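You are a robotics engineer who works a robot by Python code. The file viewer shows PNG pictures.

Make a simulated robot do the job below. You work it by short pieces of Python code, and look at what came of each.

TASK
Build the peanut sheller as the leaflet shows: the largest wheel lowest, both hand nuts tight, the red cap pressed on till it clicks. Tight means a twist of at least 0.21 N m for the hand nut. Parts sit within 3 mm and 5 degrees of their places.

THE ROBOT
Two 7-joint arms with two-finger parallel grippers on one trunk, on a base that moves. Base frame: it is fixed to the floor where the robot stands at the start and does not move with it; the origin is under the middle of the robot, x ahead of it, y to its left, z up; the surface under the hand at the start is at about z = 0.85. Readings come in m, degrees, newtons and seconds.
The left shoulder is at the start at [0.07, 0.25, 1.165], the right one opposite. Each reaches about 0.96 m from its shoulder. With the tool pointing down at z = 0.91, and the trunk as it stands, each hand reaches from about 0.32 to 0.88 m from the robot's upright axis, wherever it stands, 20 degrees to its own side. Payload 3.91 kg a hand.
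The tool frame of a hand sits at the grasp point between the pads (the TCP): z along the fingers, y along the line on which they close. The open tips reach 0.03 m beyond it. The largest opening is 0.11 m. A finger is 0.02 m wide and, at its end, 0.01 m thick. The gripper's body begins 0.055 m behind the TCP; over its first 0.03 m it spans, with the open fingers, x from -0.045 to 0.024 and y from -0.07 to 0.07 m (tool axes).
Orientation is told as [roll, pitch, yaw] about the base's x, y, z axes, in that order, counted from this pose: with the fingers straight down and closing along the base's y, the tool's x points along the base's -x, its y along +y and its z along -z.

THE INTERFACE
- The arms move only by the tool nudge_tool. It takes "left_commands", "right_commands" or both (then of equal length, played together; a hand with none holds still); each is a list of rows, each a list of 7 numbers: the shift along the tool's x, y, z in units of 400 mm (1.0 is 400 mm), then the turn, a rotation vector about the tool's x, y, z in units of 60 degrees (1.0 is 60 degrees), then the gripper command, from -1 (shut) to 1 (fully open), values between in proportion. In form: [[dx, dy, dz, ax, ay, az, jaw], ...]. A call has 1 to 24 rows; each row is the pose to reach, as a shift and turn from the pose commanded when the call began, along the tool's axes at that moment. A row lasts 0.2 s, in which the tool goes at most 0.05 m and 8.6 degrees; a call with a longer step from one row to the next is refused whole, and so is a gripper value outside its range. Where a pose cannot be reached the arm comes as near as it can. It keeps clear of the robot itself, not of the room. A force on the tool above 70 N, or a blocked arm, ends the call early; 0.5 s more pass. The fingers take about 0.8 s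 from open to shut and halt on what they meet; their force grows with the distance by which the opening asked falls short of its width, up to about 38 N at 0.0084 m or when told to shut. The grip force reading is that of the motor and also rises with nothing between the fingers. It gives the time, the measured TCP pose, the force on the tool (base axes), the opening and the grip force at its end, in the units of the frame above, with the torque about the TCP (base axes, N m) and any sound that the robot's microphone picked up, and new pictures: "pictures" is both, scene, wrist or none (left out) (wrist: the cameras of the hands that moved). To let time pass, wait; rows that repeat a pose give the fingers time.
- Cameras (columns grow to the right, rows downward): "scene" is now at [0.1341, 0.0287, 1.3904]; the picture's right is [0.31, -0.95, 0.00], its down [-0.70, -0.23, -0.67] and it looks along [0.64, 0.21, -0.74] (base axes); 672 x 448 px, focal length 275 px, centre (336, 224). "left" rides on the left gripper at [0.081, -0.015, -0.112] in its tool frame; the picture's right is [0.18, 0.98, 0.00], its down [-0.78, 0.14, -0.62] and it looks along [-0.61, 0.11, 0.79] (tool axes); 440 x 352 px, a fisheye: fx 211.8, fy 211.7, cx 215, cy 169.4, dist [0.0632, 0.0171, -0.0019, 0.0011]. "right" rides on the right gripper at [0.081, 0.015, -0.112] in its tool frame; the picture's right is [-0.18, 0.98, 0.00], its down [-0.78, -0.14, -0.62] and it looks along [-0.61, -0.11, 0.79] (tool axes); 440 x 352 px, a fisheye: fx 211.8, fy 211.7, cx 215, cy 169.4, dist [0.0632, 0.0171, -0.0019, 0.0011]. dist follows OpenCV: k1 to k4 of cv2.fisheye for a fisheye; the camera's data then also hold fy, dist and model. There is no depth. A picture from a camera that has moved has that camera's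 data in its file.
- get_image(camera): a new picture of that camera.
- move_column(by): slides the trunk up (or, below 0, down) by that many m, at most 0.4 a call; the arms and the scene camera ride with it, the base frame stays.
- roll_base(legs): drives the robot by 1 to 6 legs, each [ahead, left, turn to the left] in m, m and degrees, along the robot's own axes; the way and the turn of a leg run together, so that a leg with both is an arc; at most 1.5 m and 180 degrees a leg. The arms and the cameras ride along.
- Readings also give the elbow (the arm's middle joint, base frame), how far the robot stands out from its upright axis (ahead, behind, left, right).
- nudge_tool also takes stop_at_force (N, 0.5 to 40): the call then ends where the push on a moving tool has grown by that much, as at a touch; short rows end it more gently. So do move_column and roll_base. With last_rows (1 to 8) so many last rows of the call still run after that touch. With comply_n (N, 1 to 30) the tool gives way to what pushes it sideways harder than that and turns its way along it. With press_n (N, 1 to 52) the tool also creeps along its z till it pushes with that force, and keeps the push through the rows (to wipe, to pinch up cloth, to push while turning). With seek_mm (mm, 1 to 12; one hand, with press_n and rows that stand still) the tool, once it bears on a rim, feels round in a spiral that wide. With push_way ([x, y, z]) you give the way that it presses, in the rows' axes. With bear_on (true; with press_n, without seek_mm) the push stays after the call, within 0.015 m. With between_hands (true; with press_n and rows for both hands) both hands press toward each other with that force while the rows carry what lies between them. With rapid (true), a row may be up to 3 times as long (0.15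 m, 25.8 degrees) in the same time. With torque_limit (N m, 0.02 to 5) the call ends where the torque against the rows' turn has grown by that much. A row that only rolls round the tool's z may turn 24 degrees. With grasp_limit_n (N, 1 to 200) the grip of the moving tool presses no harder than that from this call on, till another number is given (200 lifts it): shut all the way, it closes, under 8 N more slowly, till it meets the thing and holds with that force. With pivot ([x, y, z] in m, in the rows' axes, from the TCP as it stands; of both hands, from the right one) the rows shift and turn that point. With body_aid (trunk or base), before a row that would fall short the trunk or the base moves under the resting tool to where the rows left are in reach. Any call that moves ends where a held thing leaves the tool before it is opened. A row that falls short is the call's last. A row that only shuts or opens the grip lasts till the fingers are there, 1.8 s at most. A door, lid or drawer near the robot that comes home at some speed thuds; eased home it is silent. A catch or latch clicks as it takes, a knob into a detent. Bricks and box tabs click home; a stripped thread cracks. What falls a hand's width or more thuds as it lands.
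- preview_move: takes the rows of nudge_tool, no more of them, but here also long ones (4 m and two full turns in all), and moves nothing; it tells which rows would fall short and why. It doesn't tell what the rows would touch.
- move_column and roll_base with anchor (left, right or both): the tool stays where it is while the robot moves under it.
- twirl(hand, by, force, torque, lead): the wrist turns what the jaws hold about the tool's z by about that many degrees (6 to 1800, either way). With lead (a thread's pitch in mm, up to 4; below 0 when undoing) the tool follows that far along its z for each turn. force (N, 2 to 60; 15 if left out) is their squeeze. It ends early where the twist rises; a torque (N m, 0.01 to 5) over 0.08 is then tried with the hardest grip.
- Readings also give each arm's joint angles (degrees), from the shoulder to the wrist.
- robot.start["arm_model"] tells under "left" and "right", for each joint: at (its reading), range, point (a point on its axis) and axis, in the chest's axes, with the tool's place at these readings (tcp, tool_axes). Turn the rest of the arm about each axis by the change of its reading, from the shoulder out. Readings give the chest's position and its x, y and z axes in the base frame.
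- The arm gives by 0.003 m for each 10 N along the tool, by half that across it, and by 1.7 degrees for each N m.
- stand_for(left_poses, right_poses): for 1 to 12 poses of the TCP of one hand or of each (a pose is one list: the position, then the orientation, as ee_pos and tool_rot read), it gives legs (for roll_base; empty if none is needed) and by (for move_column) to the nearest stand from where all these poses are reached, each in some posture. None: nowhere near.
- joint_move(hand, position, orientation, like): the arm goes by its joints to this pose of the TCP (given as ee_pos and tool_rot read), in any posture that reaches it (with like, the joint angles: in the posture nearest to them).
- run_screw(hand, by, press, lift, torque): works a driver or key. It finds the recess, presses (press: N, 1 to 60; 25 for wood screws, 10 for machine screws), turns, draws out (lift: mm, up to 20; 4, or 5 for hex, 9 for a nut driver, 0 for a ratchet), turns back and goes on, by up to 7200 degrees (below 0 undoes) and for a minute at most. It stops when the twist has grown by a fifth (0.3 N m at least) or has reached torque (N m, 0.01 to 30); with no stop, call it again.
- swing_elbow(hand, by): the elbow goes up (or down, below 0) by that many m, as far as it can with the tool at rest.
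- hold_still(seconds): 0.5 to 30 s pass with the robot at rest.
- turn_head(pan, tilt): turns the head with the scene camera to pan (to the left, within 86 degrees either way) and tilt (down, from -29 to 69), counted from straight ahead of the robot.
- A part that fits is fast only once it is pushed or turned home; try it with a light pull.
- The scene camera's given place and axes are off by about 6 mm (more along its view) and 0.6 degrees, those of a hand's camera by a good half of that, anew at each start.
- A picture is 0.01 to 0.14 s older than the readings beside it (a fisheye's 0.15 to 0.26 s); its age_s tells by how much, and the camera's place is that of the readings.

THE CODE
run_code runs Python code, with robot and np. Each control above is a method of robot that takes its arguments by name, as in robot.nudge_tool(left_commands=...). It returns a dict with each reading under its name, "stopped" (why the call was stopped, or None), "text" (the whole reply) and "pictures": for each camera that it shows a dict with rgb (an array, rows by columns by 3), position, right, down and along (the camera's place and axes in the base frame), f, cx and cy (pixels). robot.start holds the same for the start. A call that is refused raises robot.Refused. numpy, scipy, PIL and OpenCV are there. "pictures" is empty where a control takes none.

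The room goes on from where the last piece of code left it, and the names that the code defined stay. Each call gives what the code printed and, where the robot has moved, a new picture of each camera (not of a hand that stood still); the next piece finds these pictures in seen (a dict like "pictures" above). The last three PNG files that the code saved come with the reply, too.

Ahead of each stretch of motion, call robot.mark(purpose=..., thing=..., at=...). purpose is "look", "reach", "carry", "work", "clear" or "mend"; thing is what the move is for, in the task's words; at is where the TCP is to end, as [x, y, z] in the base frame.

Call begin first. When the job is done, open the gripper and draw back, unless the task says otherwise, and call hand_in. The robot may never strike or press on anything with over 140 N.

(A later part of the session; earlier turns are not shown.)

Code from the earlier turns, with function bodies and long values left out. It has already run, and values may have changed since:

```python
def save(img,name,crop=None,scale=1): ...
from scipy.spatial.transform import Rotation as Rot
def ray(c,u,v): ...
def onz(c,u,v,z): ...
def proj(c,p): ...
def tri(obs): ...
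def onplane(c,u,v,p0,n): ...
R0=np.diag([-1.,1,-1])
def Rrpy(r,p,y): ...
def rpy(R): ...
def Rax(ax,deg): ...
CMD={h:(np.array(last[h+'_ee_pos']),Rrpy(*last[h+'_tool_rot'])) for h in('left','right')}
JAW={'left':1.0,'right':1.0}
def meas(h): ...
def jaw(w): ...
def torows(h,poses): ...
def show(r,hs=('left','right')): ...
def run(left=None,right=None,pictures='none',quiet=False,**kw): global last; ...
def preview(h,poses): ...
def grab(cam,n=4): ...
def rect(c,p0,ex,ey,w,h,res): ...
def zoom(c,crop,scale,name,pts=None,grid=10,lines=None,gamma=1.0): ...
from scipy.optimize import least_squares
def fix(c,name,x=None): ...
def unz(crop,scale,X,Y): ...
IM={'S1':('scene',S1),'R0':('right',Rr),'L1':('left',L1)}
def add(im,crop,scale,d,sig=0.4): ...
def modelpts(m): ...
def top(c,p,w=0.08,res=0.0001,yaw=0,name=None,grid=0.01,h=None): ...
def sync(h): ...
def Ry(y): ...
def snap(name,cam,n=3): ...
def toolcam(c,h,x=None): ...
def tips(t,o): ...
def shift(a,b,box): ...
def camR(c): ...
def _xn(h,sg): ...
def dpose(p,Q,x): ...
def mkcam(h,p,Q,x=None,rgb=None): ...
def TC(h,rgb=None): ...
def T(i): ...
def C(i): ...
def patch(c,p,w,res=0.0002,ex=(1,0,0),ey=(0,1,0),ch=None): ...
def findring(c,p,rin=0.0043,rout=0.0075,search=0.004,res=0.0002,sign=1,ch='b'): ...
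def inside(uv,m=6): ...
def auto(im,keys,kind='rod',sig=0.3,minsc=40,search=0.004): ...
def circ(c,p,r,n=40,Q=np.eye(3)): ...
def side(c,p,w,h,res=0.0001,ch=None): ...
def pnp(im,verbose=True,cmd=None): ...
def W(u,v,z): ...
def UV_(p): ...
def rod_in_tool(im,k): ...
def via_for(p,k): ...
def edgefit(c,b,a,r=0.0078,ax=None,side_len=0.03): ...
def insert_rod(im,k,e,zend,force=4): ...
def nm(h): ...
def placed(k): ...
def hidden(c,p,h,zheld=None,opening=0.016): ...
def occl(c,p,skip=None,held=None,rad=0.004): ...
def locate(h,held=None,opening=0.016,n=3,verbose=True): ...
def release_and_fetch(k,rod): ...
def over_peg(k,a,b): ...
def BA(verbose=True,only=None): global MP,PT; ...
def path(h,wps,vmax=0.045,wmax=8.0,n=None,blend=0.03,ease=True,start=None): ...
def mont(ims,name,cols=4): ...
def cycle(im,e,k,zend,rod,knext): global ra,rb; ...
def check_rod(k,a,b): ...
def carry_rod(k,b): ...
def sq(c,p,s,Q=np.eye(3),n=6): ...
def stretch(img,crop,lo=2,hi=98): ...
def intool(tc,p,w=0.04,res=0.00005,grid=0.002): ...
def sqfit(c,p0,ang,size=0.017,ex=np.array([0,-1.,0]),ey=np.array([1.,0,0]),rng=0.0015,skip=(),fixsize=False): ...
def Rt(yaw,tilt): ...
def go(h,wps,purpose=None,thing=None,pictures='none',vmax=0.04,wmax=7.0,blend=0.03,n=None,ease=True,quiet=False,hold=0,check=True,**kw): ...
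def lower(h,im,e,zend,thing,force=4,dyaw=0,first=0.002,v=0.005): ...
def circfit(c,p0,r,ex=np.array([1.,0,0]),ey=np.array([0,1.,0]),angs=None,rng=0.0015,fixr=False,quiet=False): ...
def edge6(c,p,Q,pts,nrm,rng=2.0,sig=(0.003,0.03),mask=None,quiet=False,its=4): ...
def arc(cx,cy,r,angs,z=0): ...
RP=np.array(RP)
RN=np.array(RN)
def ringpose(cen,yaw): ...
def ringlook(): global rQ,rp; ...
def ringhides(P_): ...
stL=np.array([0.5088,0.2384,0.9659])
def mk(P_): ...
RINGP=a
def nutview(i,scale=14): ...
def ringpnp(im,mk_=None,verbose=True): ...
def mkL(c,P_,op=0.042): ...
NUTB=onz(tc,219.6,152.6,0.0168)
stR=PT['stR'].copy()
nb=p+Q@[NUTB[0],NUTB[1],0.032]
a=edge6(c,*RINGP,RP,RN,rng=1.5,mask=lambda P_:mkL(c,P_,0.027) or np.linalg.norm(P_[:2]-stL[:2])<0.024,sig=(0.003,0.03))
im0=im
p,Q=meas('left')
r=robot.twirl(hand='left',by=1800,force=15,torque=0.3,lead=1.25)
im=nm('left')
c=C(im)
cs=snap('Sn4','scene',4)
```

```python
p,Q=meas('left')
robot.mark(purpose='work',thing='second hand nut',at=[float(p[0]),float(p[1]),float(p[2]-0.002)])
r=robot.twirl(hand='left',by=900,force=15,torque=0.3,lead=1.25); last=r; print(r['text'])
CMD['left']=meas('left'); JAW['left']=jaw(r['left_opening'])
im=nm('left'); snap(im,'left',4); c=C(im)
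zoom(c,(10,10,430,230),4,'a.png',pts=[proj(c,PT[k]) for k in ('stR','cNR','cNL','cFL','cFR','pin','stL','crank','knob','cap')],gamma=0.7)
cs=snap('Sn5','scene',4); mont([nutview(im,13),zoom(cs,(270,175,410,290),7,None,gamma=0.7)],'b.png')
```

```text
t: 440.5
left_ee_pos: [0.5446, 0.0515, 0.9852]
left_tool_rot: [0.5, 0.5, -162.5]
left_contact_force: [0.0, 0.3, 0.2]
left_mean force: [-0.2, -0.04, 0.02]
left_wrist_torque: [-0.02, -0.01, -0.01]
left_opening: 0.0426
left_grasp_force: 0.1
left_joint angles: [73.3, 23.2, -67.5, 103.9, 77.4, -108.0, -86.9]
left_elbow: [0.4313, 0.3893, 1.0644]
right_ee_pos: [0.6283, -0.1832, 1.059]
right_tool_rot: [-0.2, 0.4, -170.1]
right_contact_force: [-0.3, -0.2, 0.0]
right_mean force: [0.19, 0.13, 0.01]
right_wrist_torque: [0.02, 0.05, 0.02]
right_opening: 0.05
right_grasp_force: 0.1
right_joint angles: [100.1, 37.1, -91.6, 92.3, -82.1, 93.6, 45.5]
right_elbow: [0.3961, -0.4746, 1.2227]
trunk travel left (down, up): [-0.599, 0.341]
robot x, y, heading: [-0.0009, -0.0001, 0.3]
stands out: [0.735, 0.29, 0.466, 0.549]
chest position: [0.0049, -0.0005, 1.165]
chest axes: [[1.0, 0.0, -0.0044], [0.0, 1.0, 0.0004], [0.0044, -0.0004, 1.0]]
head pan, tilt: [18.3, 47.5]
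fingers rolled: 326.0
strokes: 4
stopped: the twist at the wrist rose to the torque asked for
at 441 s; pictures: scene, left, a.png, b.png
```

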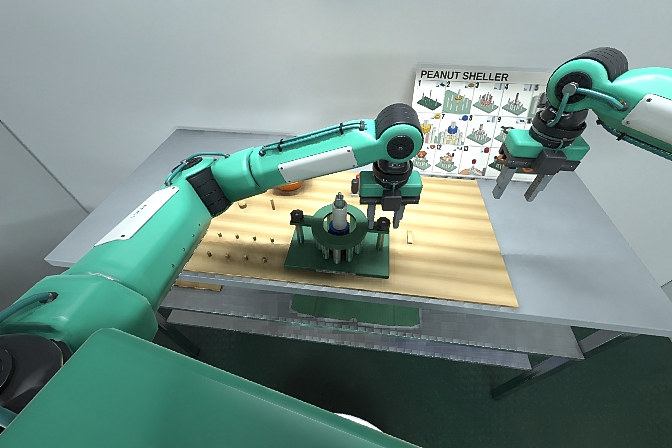

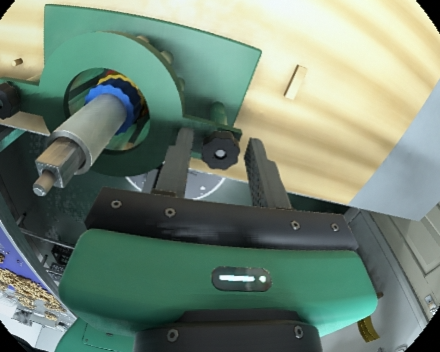

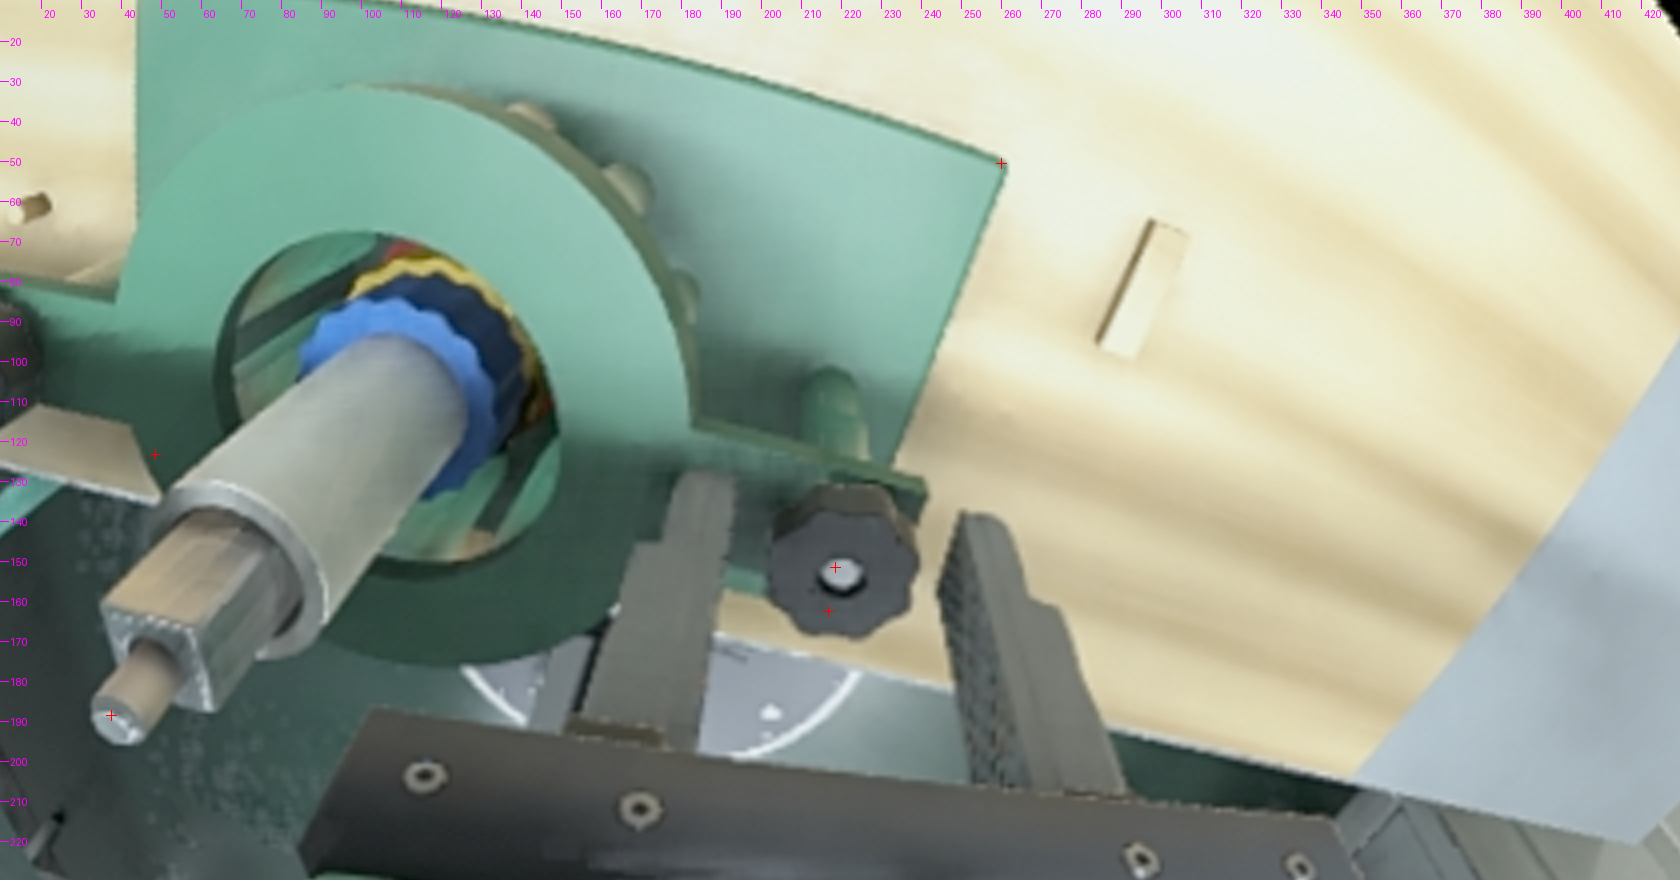

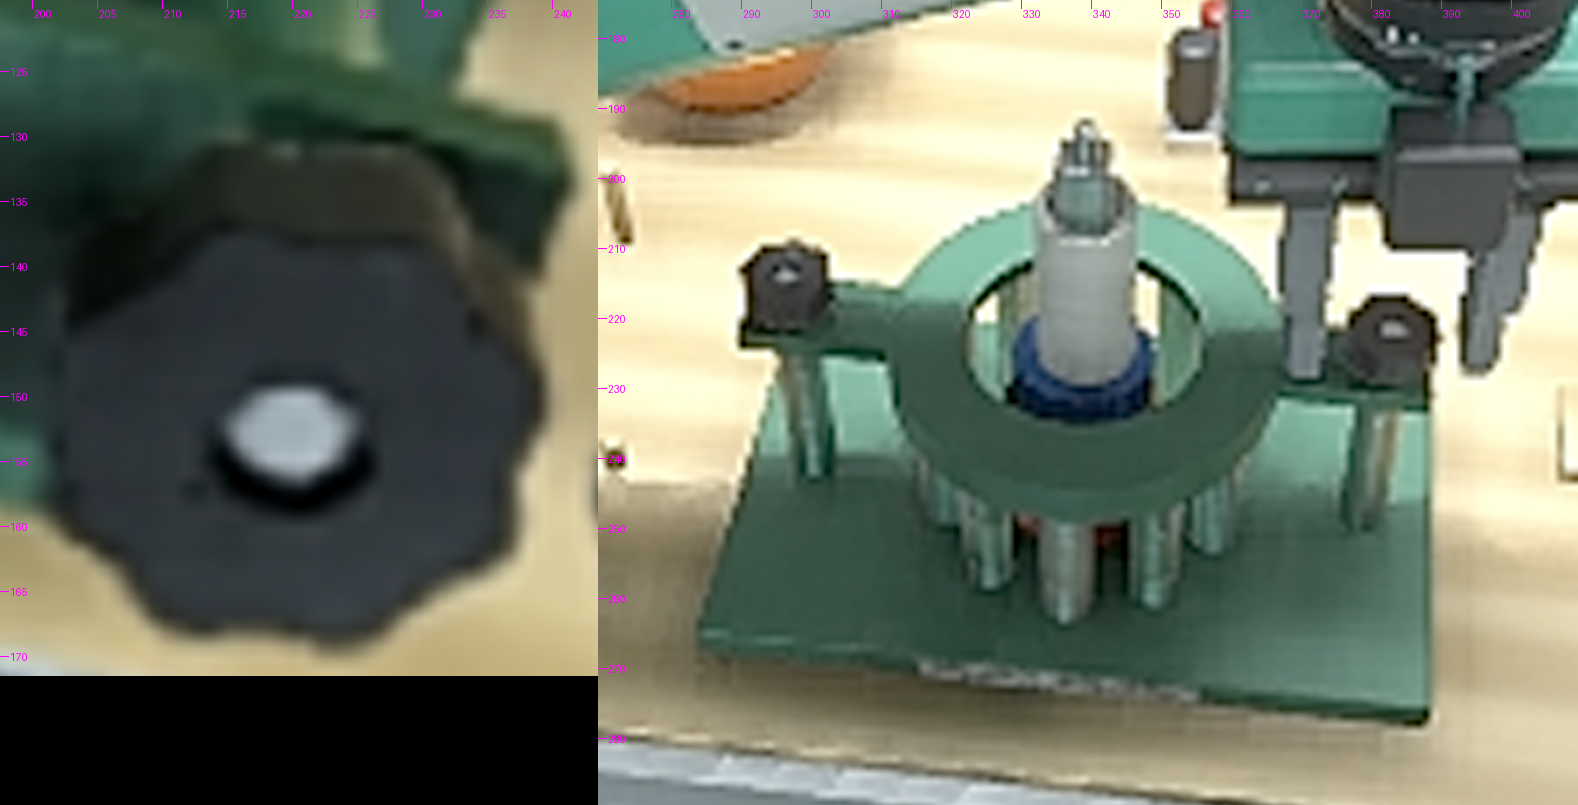

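```python
add(im,(10,10,430,230),4,{'cFR':(1006,165),'stR':(841,573),'pin':(114,724)},0.6); pnp(im); IMN=im
zoom(C('Rr2'),(240,0,440,200),6,'a.png',pts=[proj(C('Rr2'),PT[k]) for k in ('cFL','cap','knob','crank','nutA')])
mont([zoom(C('L86'),(55,135,175,225),7,None),zoom(C('Sr3'),(260,150,320,200),12,None),zoom(C('L88'),(325,190,395,245),10,None),zoom(C('L78'),(120,150,205,205),10,None)],'b.png',2)
print([k for k in IM][-40:])
```

```text
L91 n 3 rms 0.30 dev [-0.2  0.9 -1. ] [0.01 0.01 0.03] {} pose [0.5444 0.0524 0.9842] [   0.49    0.5  -162.47]
['L66', 'L67', 'L68', 'S69', 'R70', 'R71', 'R72', 'R73', 'R74', 'R75', 'R76', 'R77', 'L78', 'S79', 'Lr1', 'Rr1', 'Sr1', 'Lr2', 'Rr2', 'Sr2', 'Lr3', 'Rr3', 'Sr3', 'L80', 'L81', 'L82', 'L83', 'Sn1', 'L84', 'Sn2', 'L85', 'Sn3', 'L86', 'L87', 'L88', 'L89', 'L90', 'Sn4', 'L91', 'Sn5']
at 441 s; pictures: a.png, b.png
```

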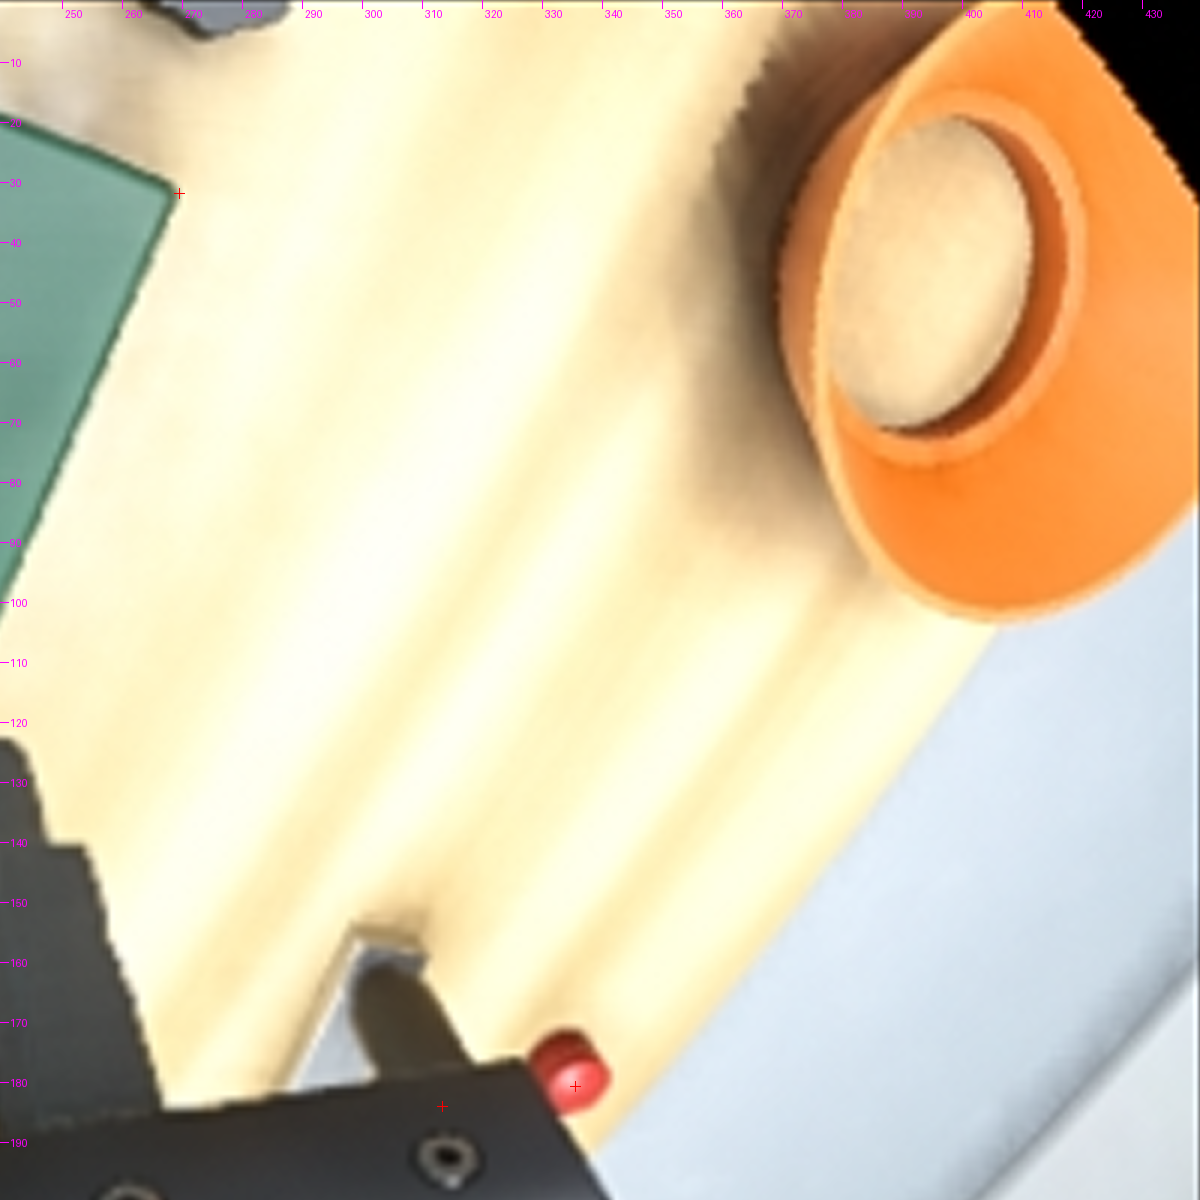

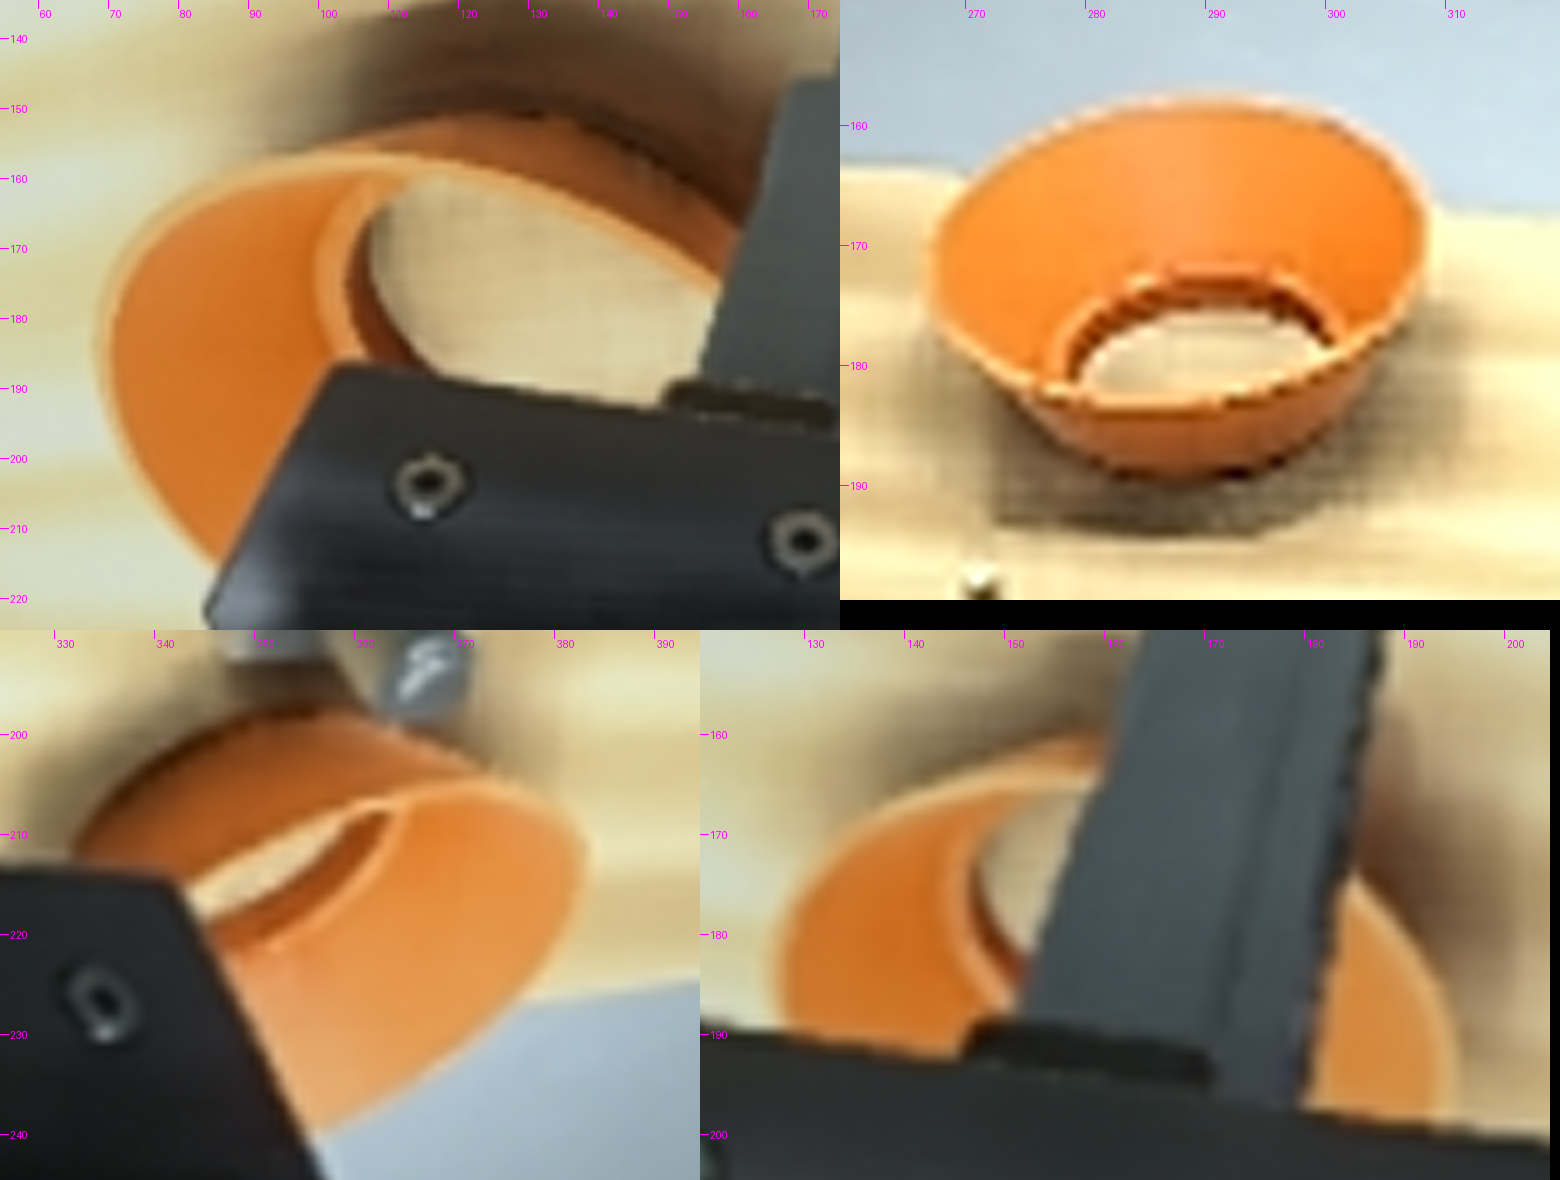

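```python
add('Rr2',(240,0,440,200),6,{'cFL':(176,191),'cap':(575,1086)},0.5); add('Rr2',(70,0,270,200),4,{'stL':(1339-900,128)},0.5); pnp('Rr2')
HO=[]
def ho(i,crop,s,kind,L,ox=0,oy=0):
    for X,Y in L: HO.append((i,kind,*unz(crop,s,X-ox,Y-oy)))
cr_=(240,0,440,200)
ho('Rr2',cr_,6,'rim',[(1000,624),(900,590),(840,500),(810,380),(820,260),(870,130),(950,20),(1100,597),(1180,522)])
ho('Rr2',cr_,6,'ht',[(1068,250),(1040,145),(1040,350),(980,415),(920,437),(960,113)])
ho('Rr2',cr_,6,'hb',[(1033,250),(1010,340),(950,410),(900,428),(1000,150)])
ho('Rr2',cr_,6,'lo',[(1087,250),(1050,370),(980,445),(920,465),(1040,120),(960,90)])
ho('Rr2',cr_,6,'ob',[(779,270),(790,350),(800,190),(850,120)])
cr_=(55,135,175,225)
ho('L86',cr_,7,'rim',[(95,345),(130,235),(230,168),(370,150),(500,165),(640,225),(720,270),(130,460),(200,555)])
ho('L86',cr_,7,'ht',[(346,275),(360,340),(375,210)]); ho('L86',cr_,7,'hb',[(370,260),(400,335),(440,372),(390,195)]); ho('L86',cr_,7,'lo',[(316,275),(335,350),(350,195)]); ho('L86',cr_,7,'ob',[(520,113),(620,135),(720,190)])
ho('Sr3',(260,150,320,200),12,'rim',[(1210,95),(926,280),(1436,235),(1150,413),(1000,160),(1360,135),(1370,340),(1000,370)],ox=840)
ho('L88',(325,190,395,245),10,'rim',[(590,860),(560,800),(470,777),(330,808),(190,888),(560,945),(450,1060),(320,1132)],oy=630)
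ho('L88',(325,190,395,245),10,'ob',[(75,850),(150,770),(240,720),(320,708)],oy=630)
CC={i:C(i) for i in ('Rr2','L86','Sr3','L88')}
def f(x):
    R={'rim':(x[2],x[3]),'ht':(x[4],x[5]),'hb':(x[4],0.8592),'lo':(x[6],x[5]),'ob':(x[7],x[8])}; out=[]
    for i,k,u,v in HO:
        L=circ(CC[i],np.array([x[0],x[1],R[k][1]]),R[k][0],n=400).astype(np.float64); d=np.linalg.norm(L-[u,v],axis=1); j=min(max(d.argmin(),1),398); t=L[j+1]-L[j-1]; t/=np.linalg.norm(t)
        out.append(((np.array([u,v])-L[j])@[t[1],-t[0]])*(0.4 if i[0]=='S' else 1))
    return np.array(out)
s=least_squares(f,[0.70,0.355,0.057,0.91,0.033,0.868,0.037,0.04,0.868],loss='soft_l1',f_scale=0.5,x_scale=0.001); print(np.round(s.x*1e3,1),np.sqrt(np.mean(s.fun**2))); HX=s.x
def hl(c,x): return [circ(c,np.array([x[0],x[1],z]),r_,n=80) for r_,z in((x[2],x[3]),(x[4],x[5]),(x[4],0.8592),(x[6],x[5]),(x[7],x[8]))]
mont([zoom(CC['L86'],(55,135,175,225),7,None,lines=hl(CC['L86'],HX)),zoom(CC['Sr3'],(260,150,320,200),12,None,lines=hl(CC['Sr3'],HX)),zoom(CC['L88'],(325,190,395,245),10,None,lines=hl(CC['L88'],HX)),zoom(CC['Rr2'],(350,0,440,110),7,None,lines=hl(CC['Rr2'],HX))],'b.png',2)
```

```text
Rr2 n 3 rms 0.36 dev [ 0.2 -0.2  0.2] [0.   0.01 0.02] {} pose [0.563  0.1771 0.9887] [ -0.1    0.21 -50.38]
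[718.3 365.   61.9 904.2  33.7 870.   38.8  39.1 862.3] 0.47520047087191253
at 441 s; pictures: b.png
```

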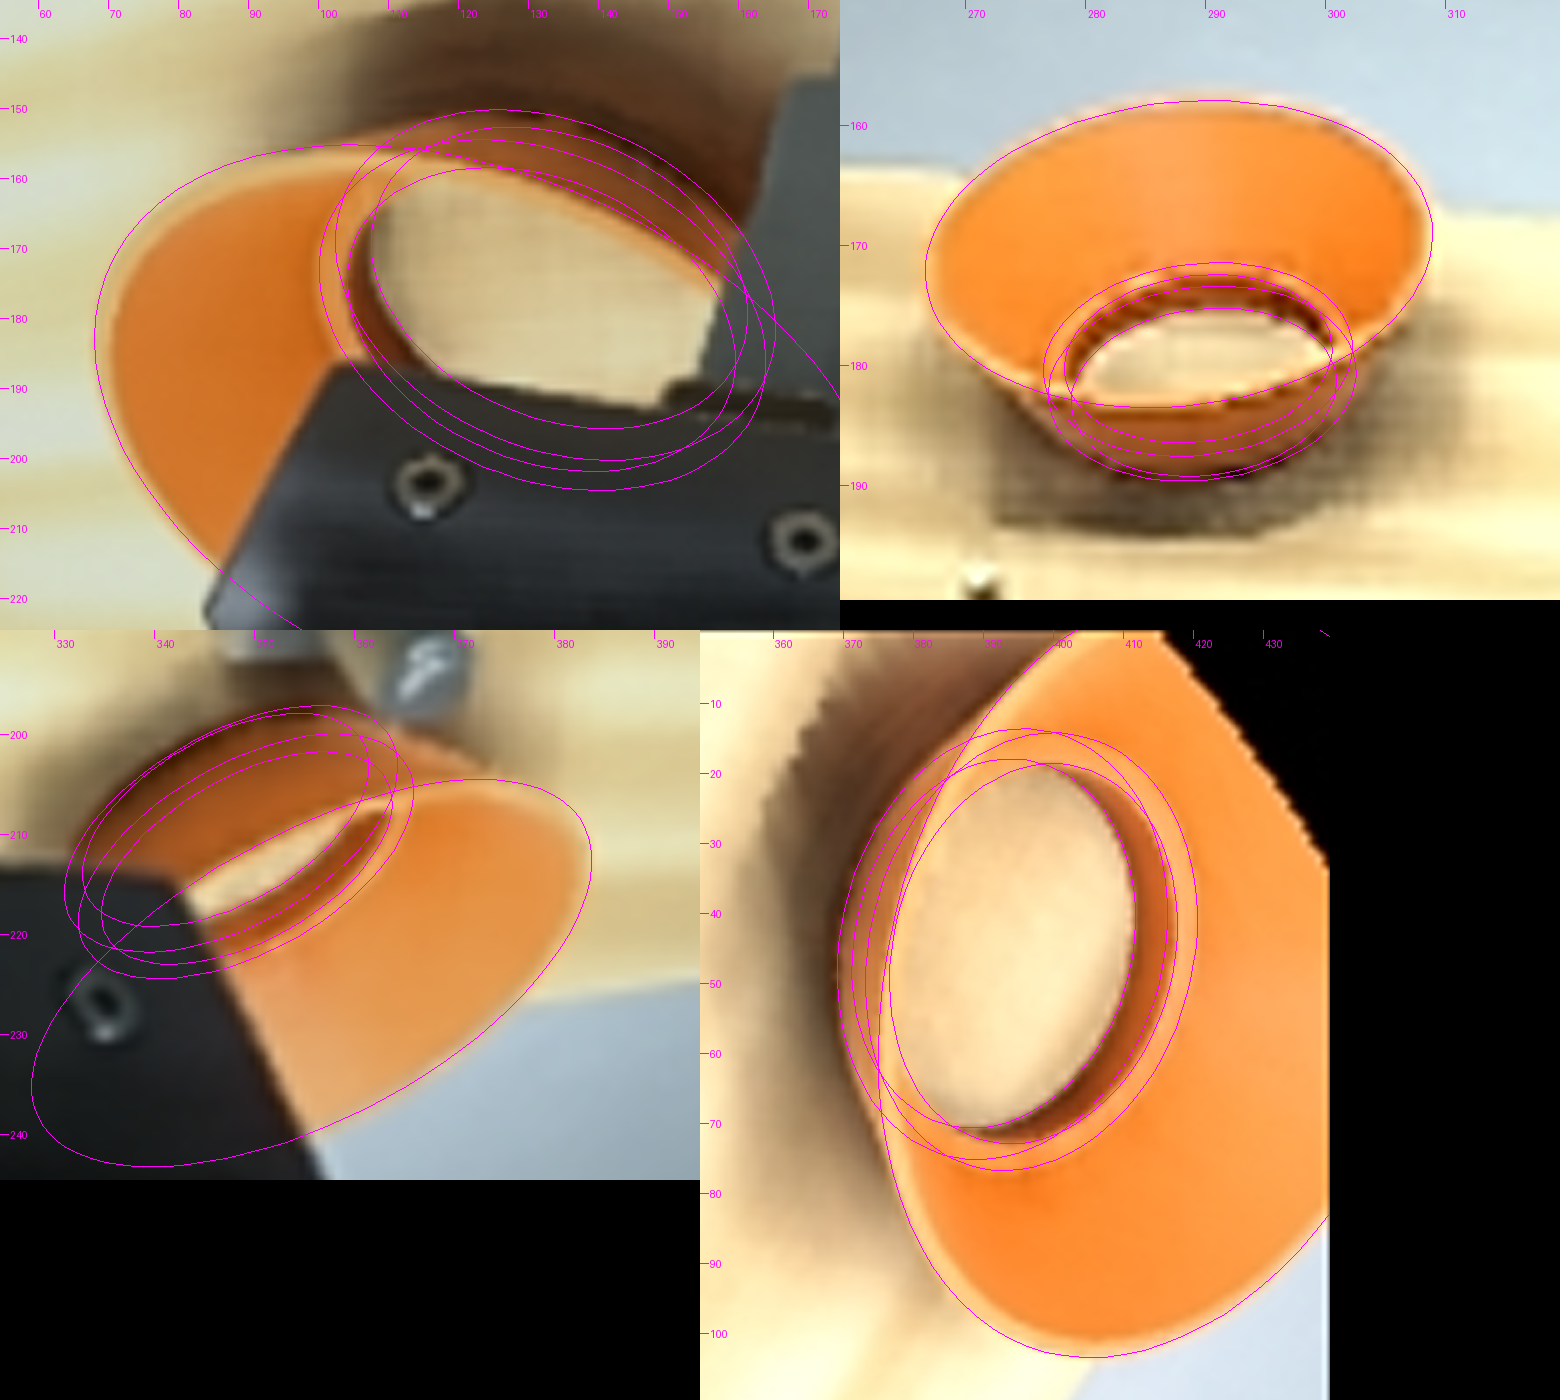

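```python
HT=30.5
def Rh(yaw,t=HT): return Rax([0,0,1],yaw)@Rax([1,0,0],-t)@R0
def hopgrasp(cen,zrim,yaw,depth=0.024):
    Q=Rh(yaw); a=np.radians(90+yaw); rim=np.array([cen[0]+0.0605*np.cos(a),cen[1]+0.0605*np.sin(a),zrim])
    return rim+(depth-0.030)*Q[:,2],Q
g,Qg=hopgrasp(HX[:2],HX[3],20); pre=g-0.040*Qg[:,2]; print(g,pre,Qg[:,2])
p,Q=CMD['left']
wps=[(p+[0.001,0,0.03],Ry(-156),None),(np.array([0.615,0.10,1.05]),Rh(-110,0),jaw(0.035)),(np.array([0.665,0.26,1.05]),Rh(-45,12),jaw(0.028)),(pre-0.04*Qg[:,2]+[0,-0.02,0.01],Rh(12,28),jaw(0.022)),(pre,Qg,jaw(0.022))]
r=go('left',wps,'reach','orange hopper',vmax=0.04,wmax=8,blend=0.03,ease='soft',hold=1)
print(r['left_elbow'])
im=nm('left'); snap(im,'left',4); c=C(im); print(im,T(im))
zoom(c,(0,0,340,260),4,'a.png',lines=hl(c,HX),pts=[proj(c,PT[k]) for k in ('cFL','stL','cap','crank','knob','cFR','pin')],gamma=0.9)
```

```text
[0.6966 0.4247 0.9093] [0.6896 0.4438 0.9438] [ 0.1736 -0.4769 -0.8616]
Traceback (most recent call last):
  File "code114", line 9, in <module>
    r=go('left',wps,'reach','orange hopper',vmax=0.04,wmax=8,blend=0.03,ease='soft',hold=1)
  File "code66", line 7, in go
    assert 'every row is in reach' in t,t
           ^^^^^^^^^^^^^^^^^^^^^^^^^^^^
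AssertionError: left hand would fall short: row 21, 22, 23, 24 (row 21: joint 7 at its end (1 is at the shoulder); short by 0.007 m and 145.0 degrees; another posture of the arm reaches the last pose; with body_aid the robot looks for a place from which the rows are in reach)
at 441 s; pictures: scene
```

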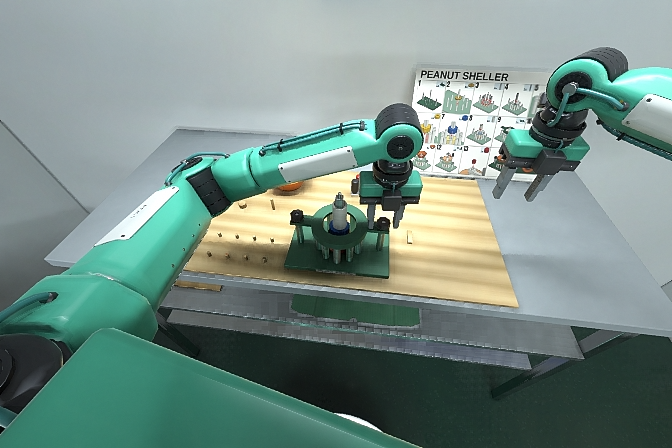

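```python
def torows(h,poses):
    p0,Q0=CMD[h]; rows=[]; prev=np.zeros(3)
    for p,Q,j in poses:
        d=Q0.T@(np.asarray(p)-p0)/0.4
        a=Rot.from_matrix(Q0.T@Q).as_rotvec(); n=np.linalg.norm(a)
        if n>1e-6:
            b=a*(1-2*np.pi/n)
            if np.linalg.norm(b-prev)<np.linalg.norm(a-prev): a=b
        prev=a
        rows.append([float(x) for x in (*d,*(a/np.radians(60)),j)])
    return rows
r=go('left',wps,'reach','orange hopper',vmax=0.04,wmax=8,blend=0.03,ease='soft',hold=1)
print(r['left_elbow'])
im=nm('left'); snap(im,'left',4); c=C(im); print(im,T(im))
zoom(c,(0,0,340,260),4,'a.png',lines=hl(c,HX),pts=[proj(c,PT[k]) for k in ('cFL','stL','cap','crank','knob','cFR','pin')],gamma=0.9)
```

```text
t 447.4 stopped: None | sound: None
  left pos [0.6906, 0.4426, 0.9438] rot [-30.4, 0.2, 19.6] F [0.2, 0.3, -0.4] T [-0.01, -0.02, 0.0] open 0.0222 grip 0.0 q [71.6, 58.3, -68.3, 70.9, 105.7, -77.3, 27.6]
  err mm [ 1.  -1.2  0. ] deg [ 0.03  0.22 -0.4 ]
[0.2894, 0.5806, 1.1003]
L92 (array([0.6906, 0.4426, 0.9438]), array([[-0.9421, -0.291 ,  0.1669],
       [-0.3354,  0.8119, -0.4777],
       [ 0.0035, -0.506 , -0.8625]]))
at 447 s; pictures: scene, left, a.png
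```

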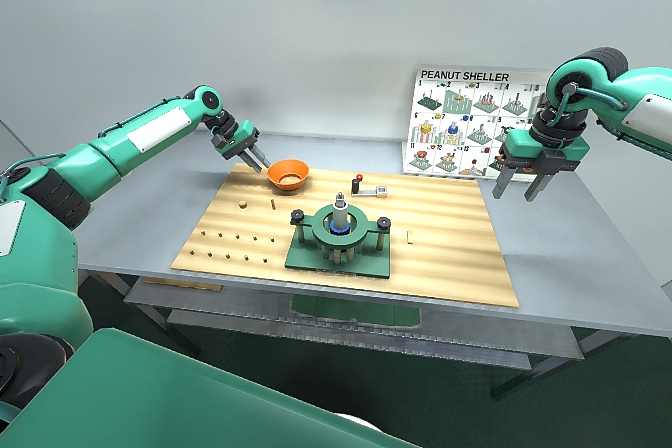

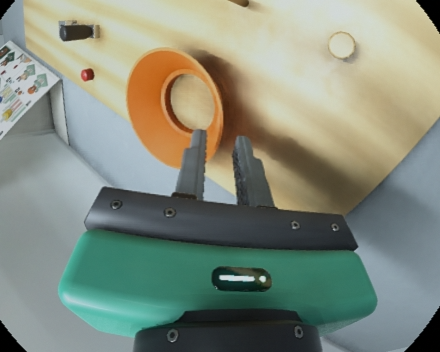

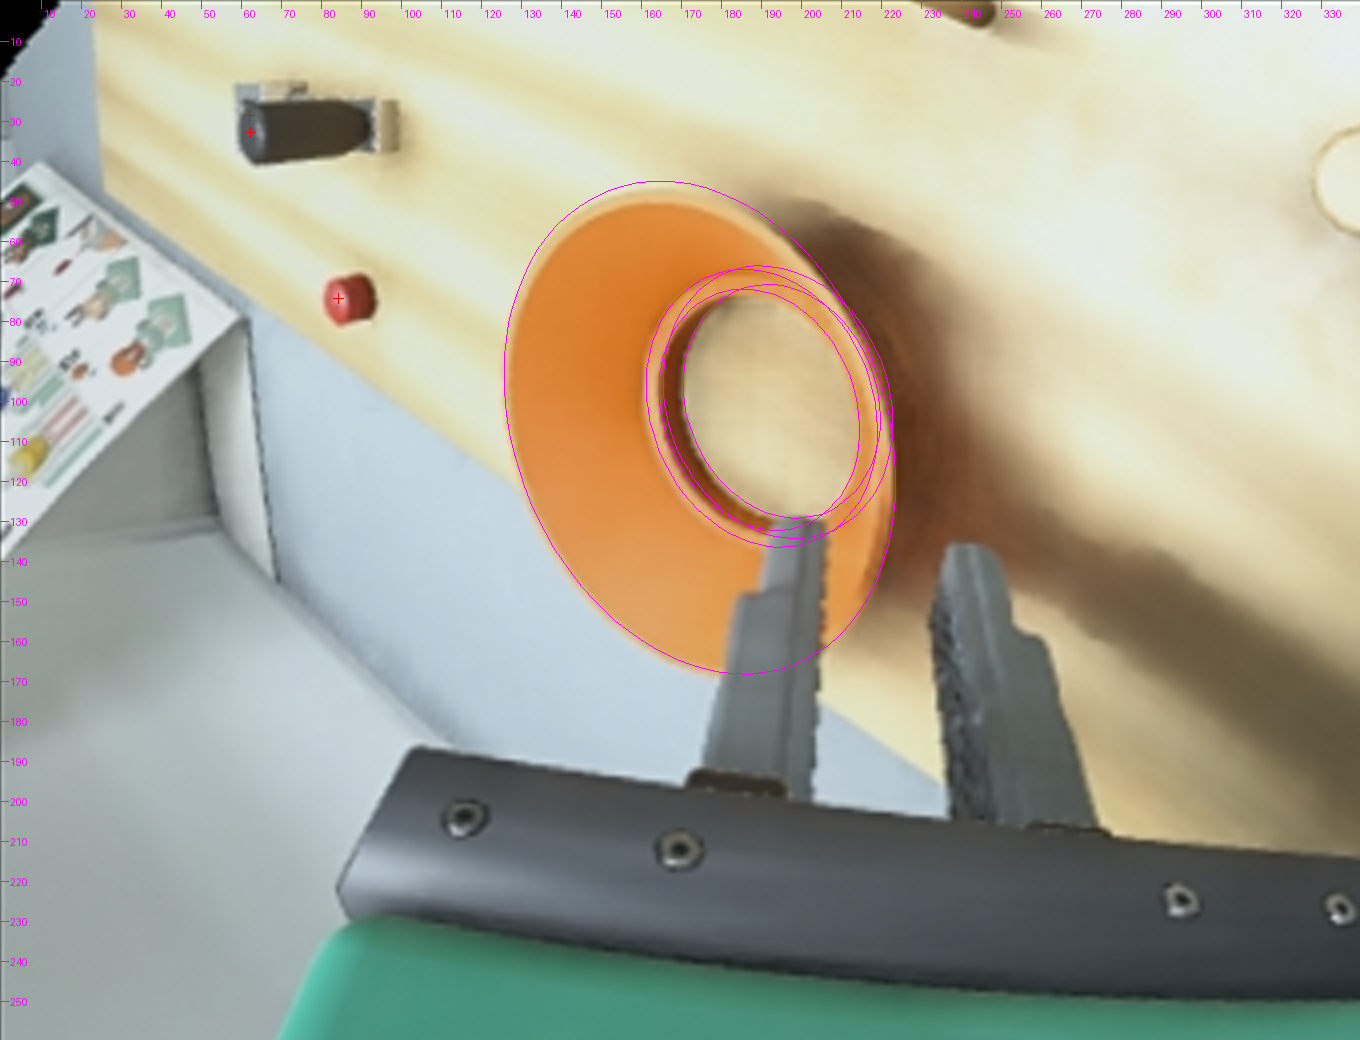

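```python
add(im,(0,0,340,260),4,{'cap':(336,300),'knob':(251,134)},0.5); pnp(im); c=C(im)
def vis(c,cen,r_,op=0.022): return [a for a in range(0,360,8) if not hidden(c,np.array(cen)+r_*np.array([np.cos(np.radians(a)),np.sin(np.radians(a)),0]),'left',opening=op)]
for nme,r_,z in (('rim in',0.0585,HX[3]),('rim out',0.0615,HX[3]),('ledge',HX[6],HX[5]),('hole top',HX[4],HX[5]),('hole bot',HX[4],0.8592)):
    cen=np.array([HX[0]+0.001,HX[1],z]); an=vis(c,cen,r_)
    if nme.startswith('hole'): an=[a for a in an if a>200 or a<20]
    print(nme,end=' '); circfit(c,cen,r_,angs=np.array(an),rng=0.0016)
top(c,np.array([HX[0],HX[1],HX[3]]),0.14,0.00015,name='a.png'); 
zoom(c,(115,35,245,185),8,'b.png')
```

```text
L92 n 2 rms 0.52 dev [-0.5 -0.1 -0. ] [-0.02  0.01 -0.03] {} pose [0.6901 0.4425 0.9438] [-30.41   0.21  19.57]
rim in circle: n 37 rms 0.62 mm, centre [720.94 365.23 904.15] dia 120.01
rim out circle: n 37 rms 0.47 mm, centre [719.14 365.06 904.15] dia 123.39
ledge circle: n 35 rms 0.49 mm, centre [719.84 364.52 870.01] dia 77.80
hole top circle: n 21 rms 0.18 mm, centre [719.05 365.35 870.01] dia 67.45
hole bot circle: n 21 rms 0.52 mm, centre [719.64 364.95 859.2 ] dia 66.79
at 447 s; pictures: a.png, b.png
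```

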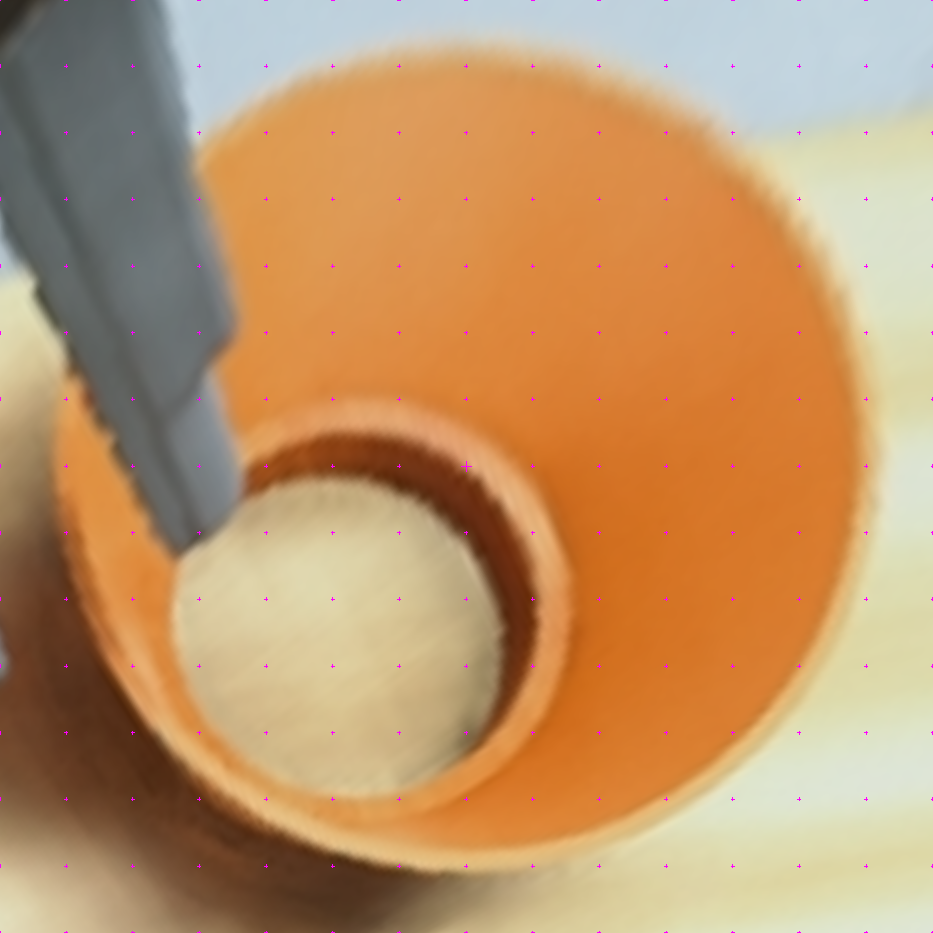

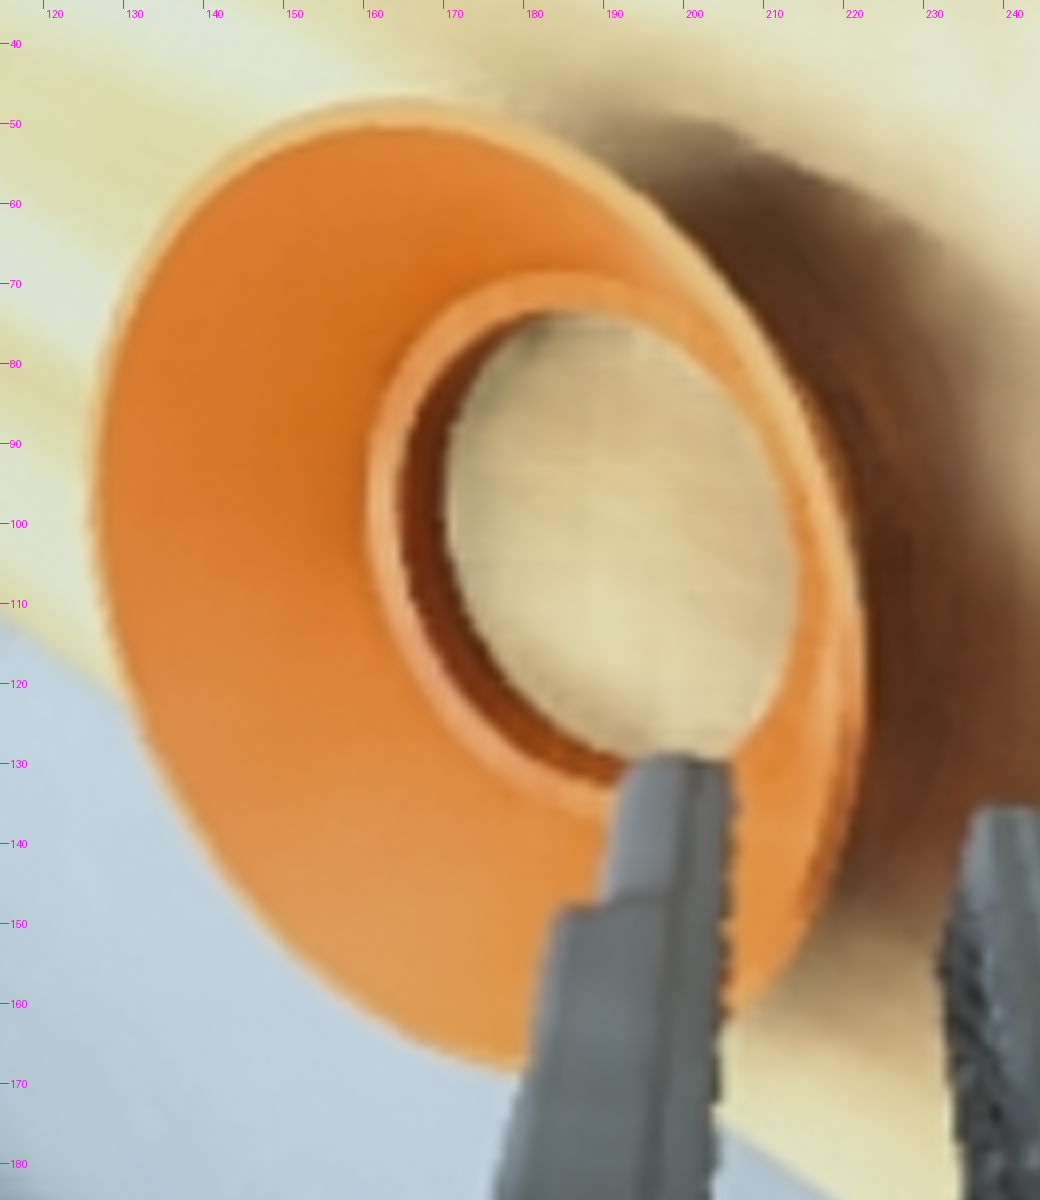

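```python
HC=np.array([0.7194,0.3651]); g,Qg=hopgrasp(HC,HX[3],20); g=g-0.0003*Qg[:,1]
CMD['left']=T(im)
r=go('left',[(g,Qg,jaw(0.014))],'reach','orange hopper',vmax=0.02,ease='soft')
p,Q=CMD['left']
r=run(left=[(p,Q,-1.0)],grasp_limit_n=32)
im=nm('left'); snap(im,'left',4); c=C(im); tc=TC('left',c['rgb'])
# hopper model: origin at the middle of its underside
an=np.radians(np.arange(0,360,6)); U=np.stack([np.cos(an),np.sin(an),0*an],1)
HP=np.concatenate([U*0.0618+[0,0,0.045],U*0.0337+[0,0,0.0108],U*0.0337]); HN=np.concatenate([U,U,U])
def hopfit(tc,hp,hQ,op=0.003,rng=2.5,sig=(0.003,0.04)):
    cam=hQ.T@(tc['position']-hp); keep=np.ones(len(HP),bool); n=len(U); facing=U[:,:2]@(cam[:2]/np.linalg.norm(cam[:2]))
    keep[2*n:]=facing<-0.2; keep[n:2*n]=facing<0.3
    return edge6(tc,hp,hQ,HP[keep],HN[keep],rng=rng,mask=lambda P_:hidden(tc,P_,'left',opening=op),sig=sig)
p,Q=T(im); hp=Q.T@(np.array([*HC,0.8592])-p); hQ=Q.T.copy()
hp,hQ=hopfit(tc,hp,hQ); hp,hQ=hopfit(tc,hp,hQ,rng=1.2); print('hopper',p+Q@hp,np.degrees((Q@hQ)[:2,2]))
zoom(c,(60,40,280,220),6,'a.png',pts=[proj(tc,hp+hQ@q) for q in HP[::2]]+[proj(c,PT[k]) for k in ('cap','knob')])
```

```text
t 448.7 stopped: None | sound: None
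  left pos [0.6974, 0.4257, 0.9087] rot [-30.9, -0.1, 20.1] F [-0.2, 0.4, -1.0] T [-0.01, -0.05, 0.01] open 0.0147 grip 0.0 q [68.6, 56.3, -68.4, 70.1, 104.8, -73.4, 27.5]
  err mm [-0.4  1.1 -0.8] deg [-0.34 -0.23  0.1 ]
t 450.0 stopped: None | sound: None
  left pos [0.6969, 0.4255, 0.9086] rot [-30.5, -0.3, 20.1] F [-0.1, 0.1, -0.5] T [0.0, -0.01, 0.02] open 0.0042 grip 38.0 q [68.6, 56.4, -68.5, 70.5, 104.3, -73.3, 27.8]
edge fit n 93 rms 0.59 px; shift [-1.81 -0.19  3.66] [ 1.75 -1.15  0.68]
edge fit n 92 rms 0.36 px; shift [ 0.35  0.01 -0.57] [-0.34  0.05 -0.06]
hopper [0.7214 0.364  0.8566] [-1.6793  0.8916]
at 450 s; pictures: scene, left, a.png
```

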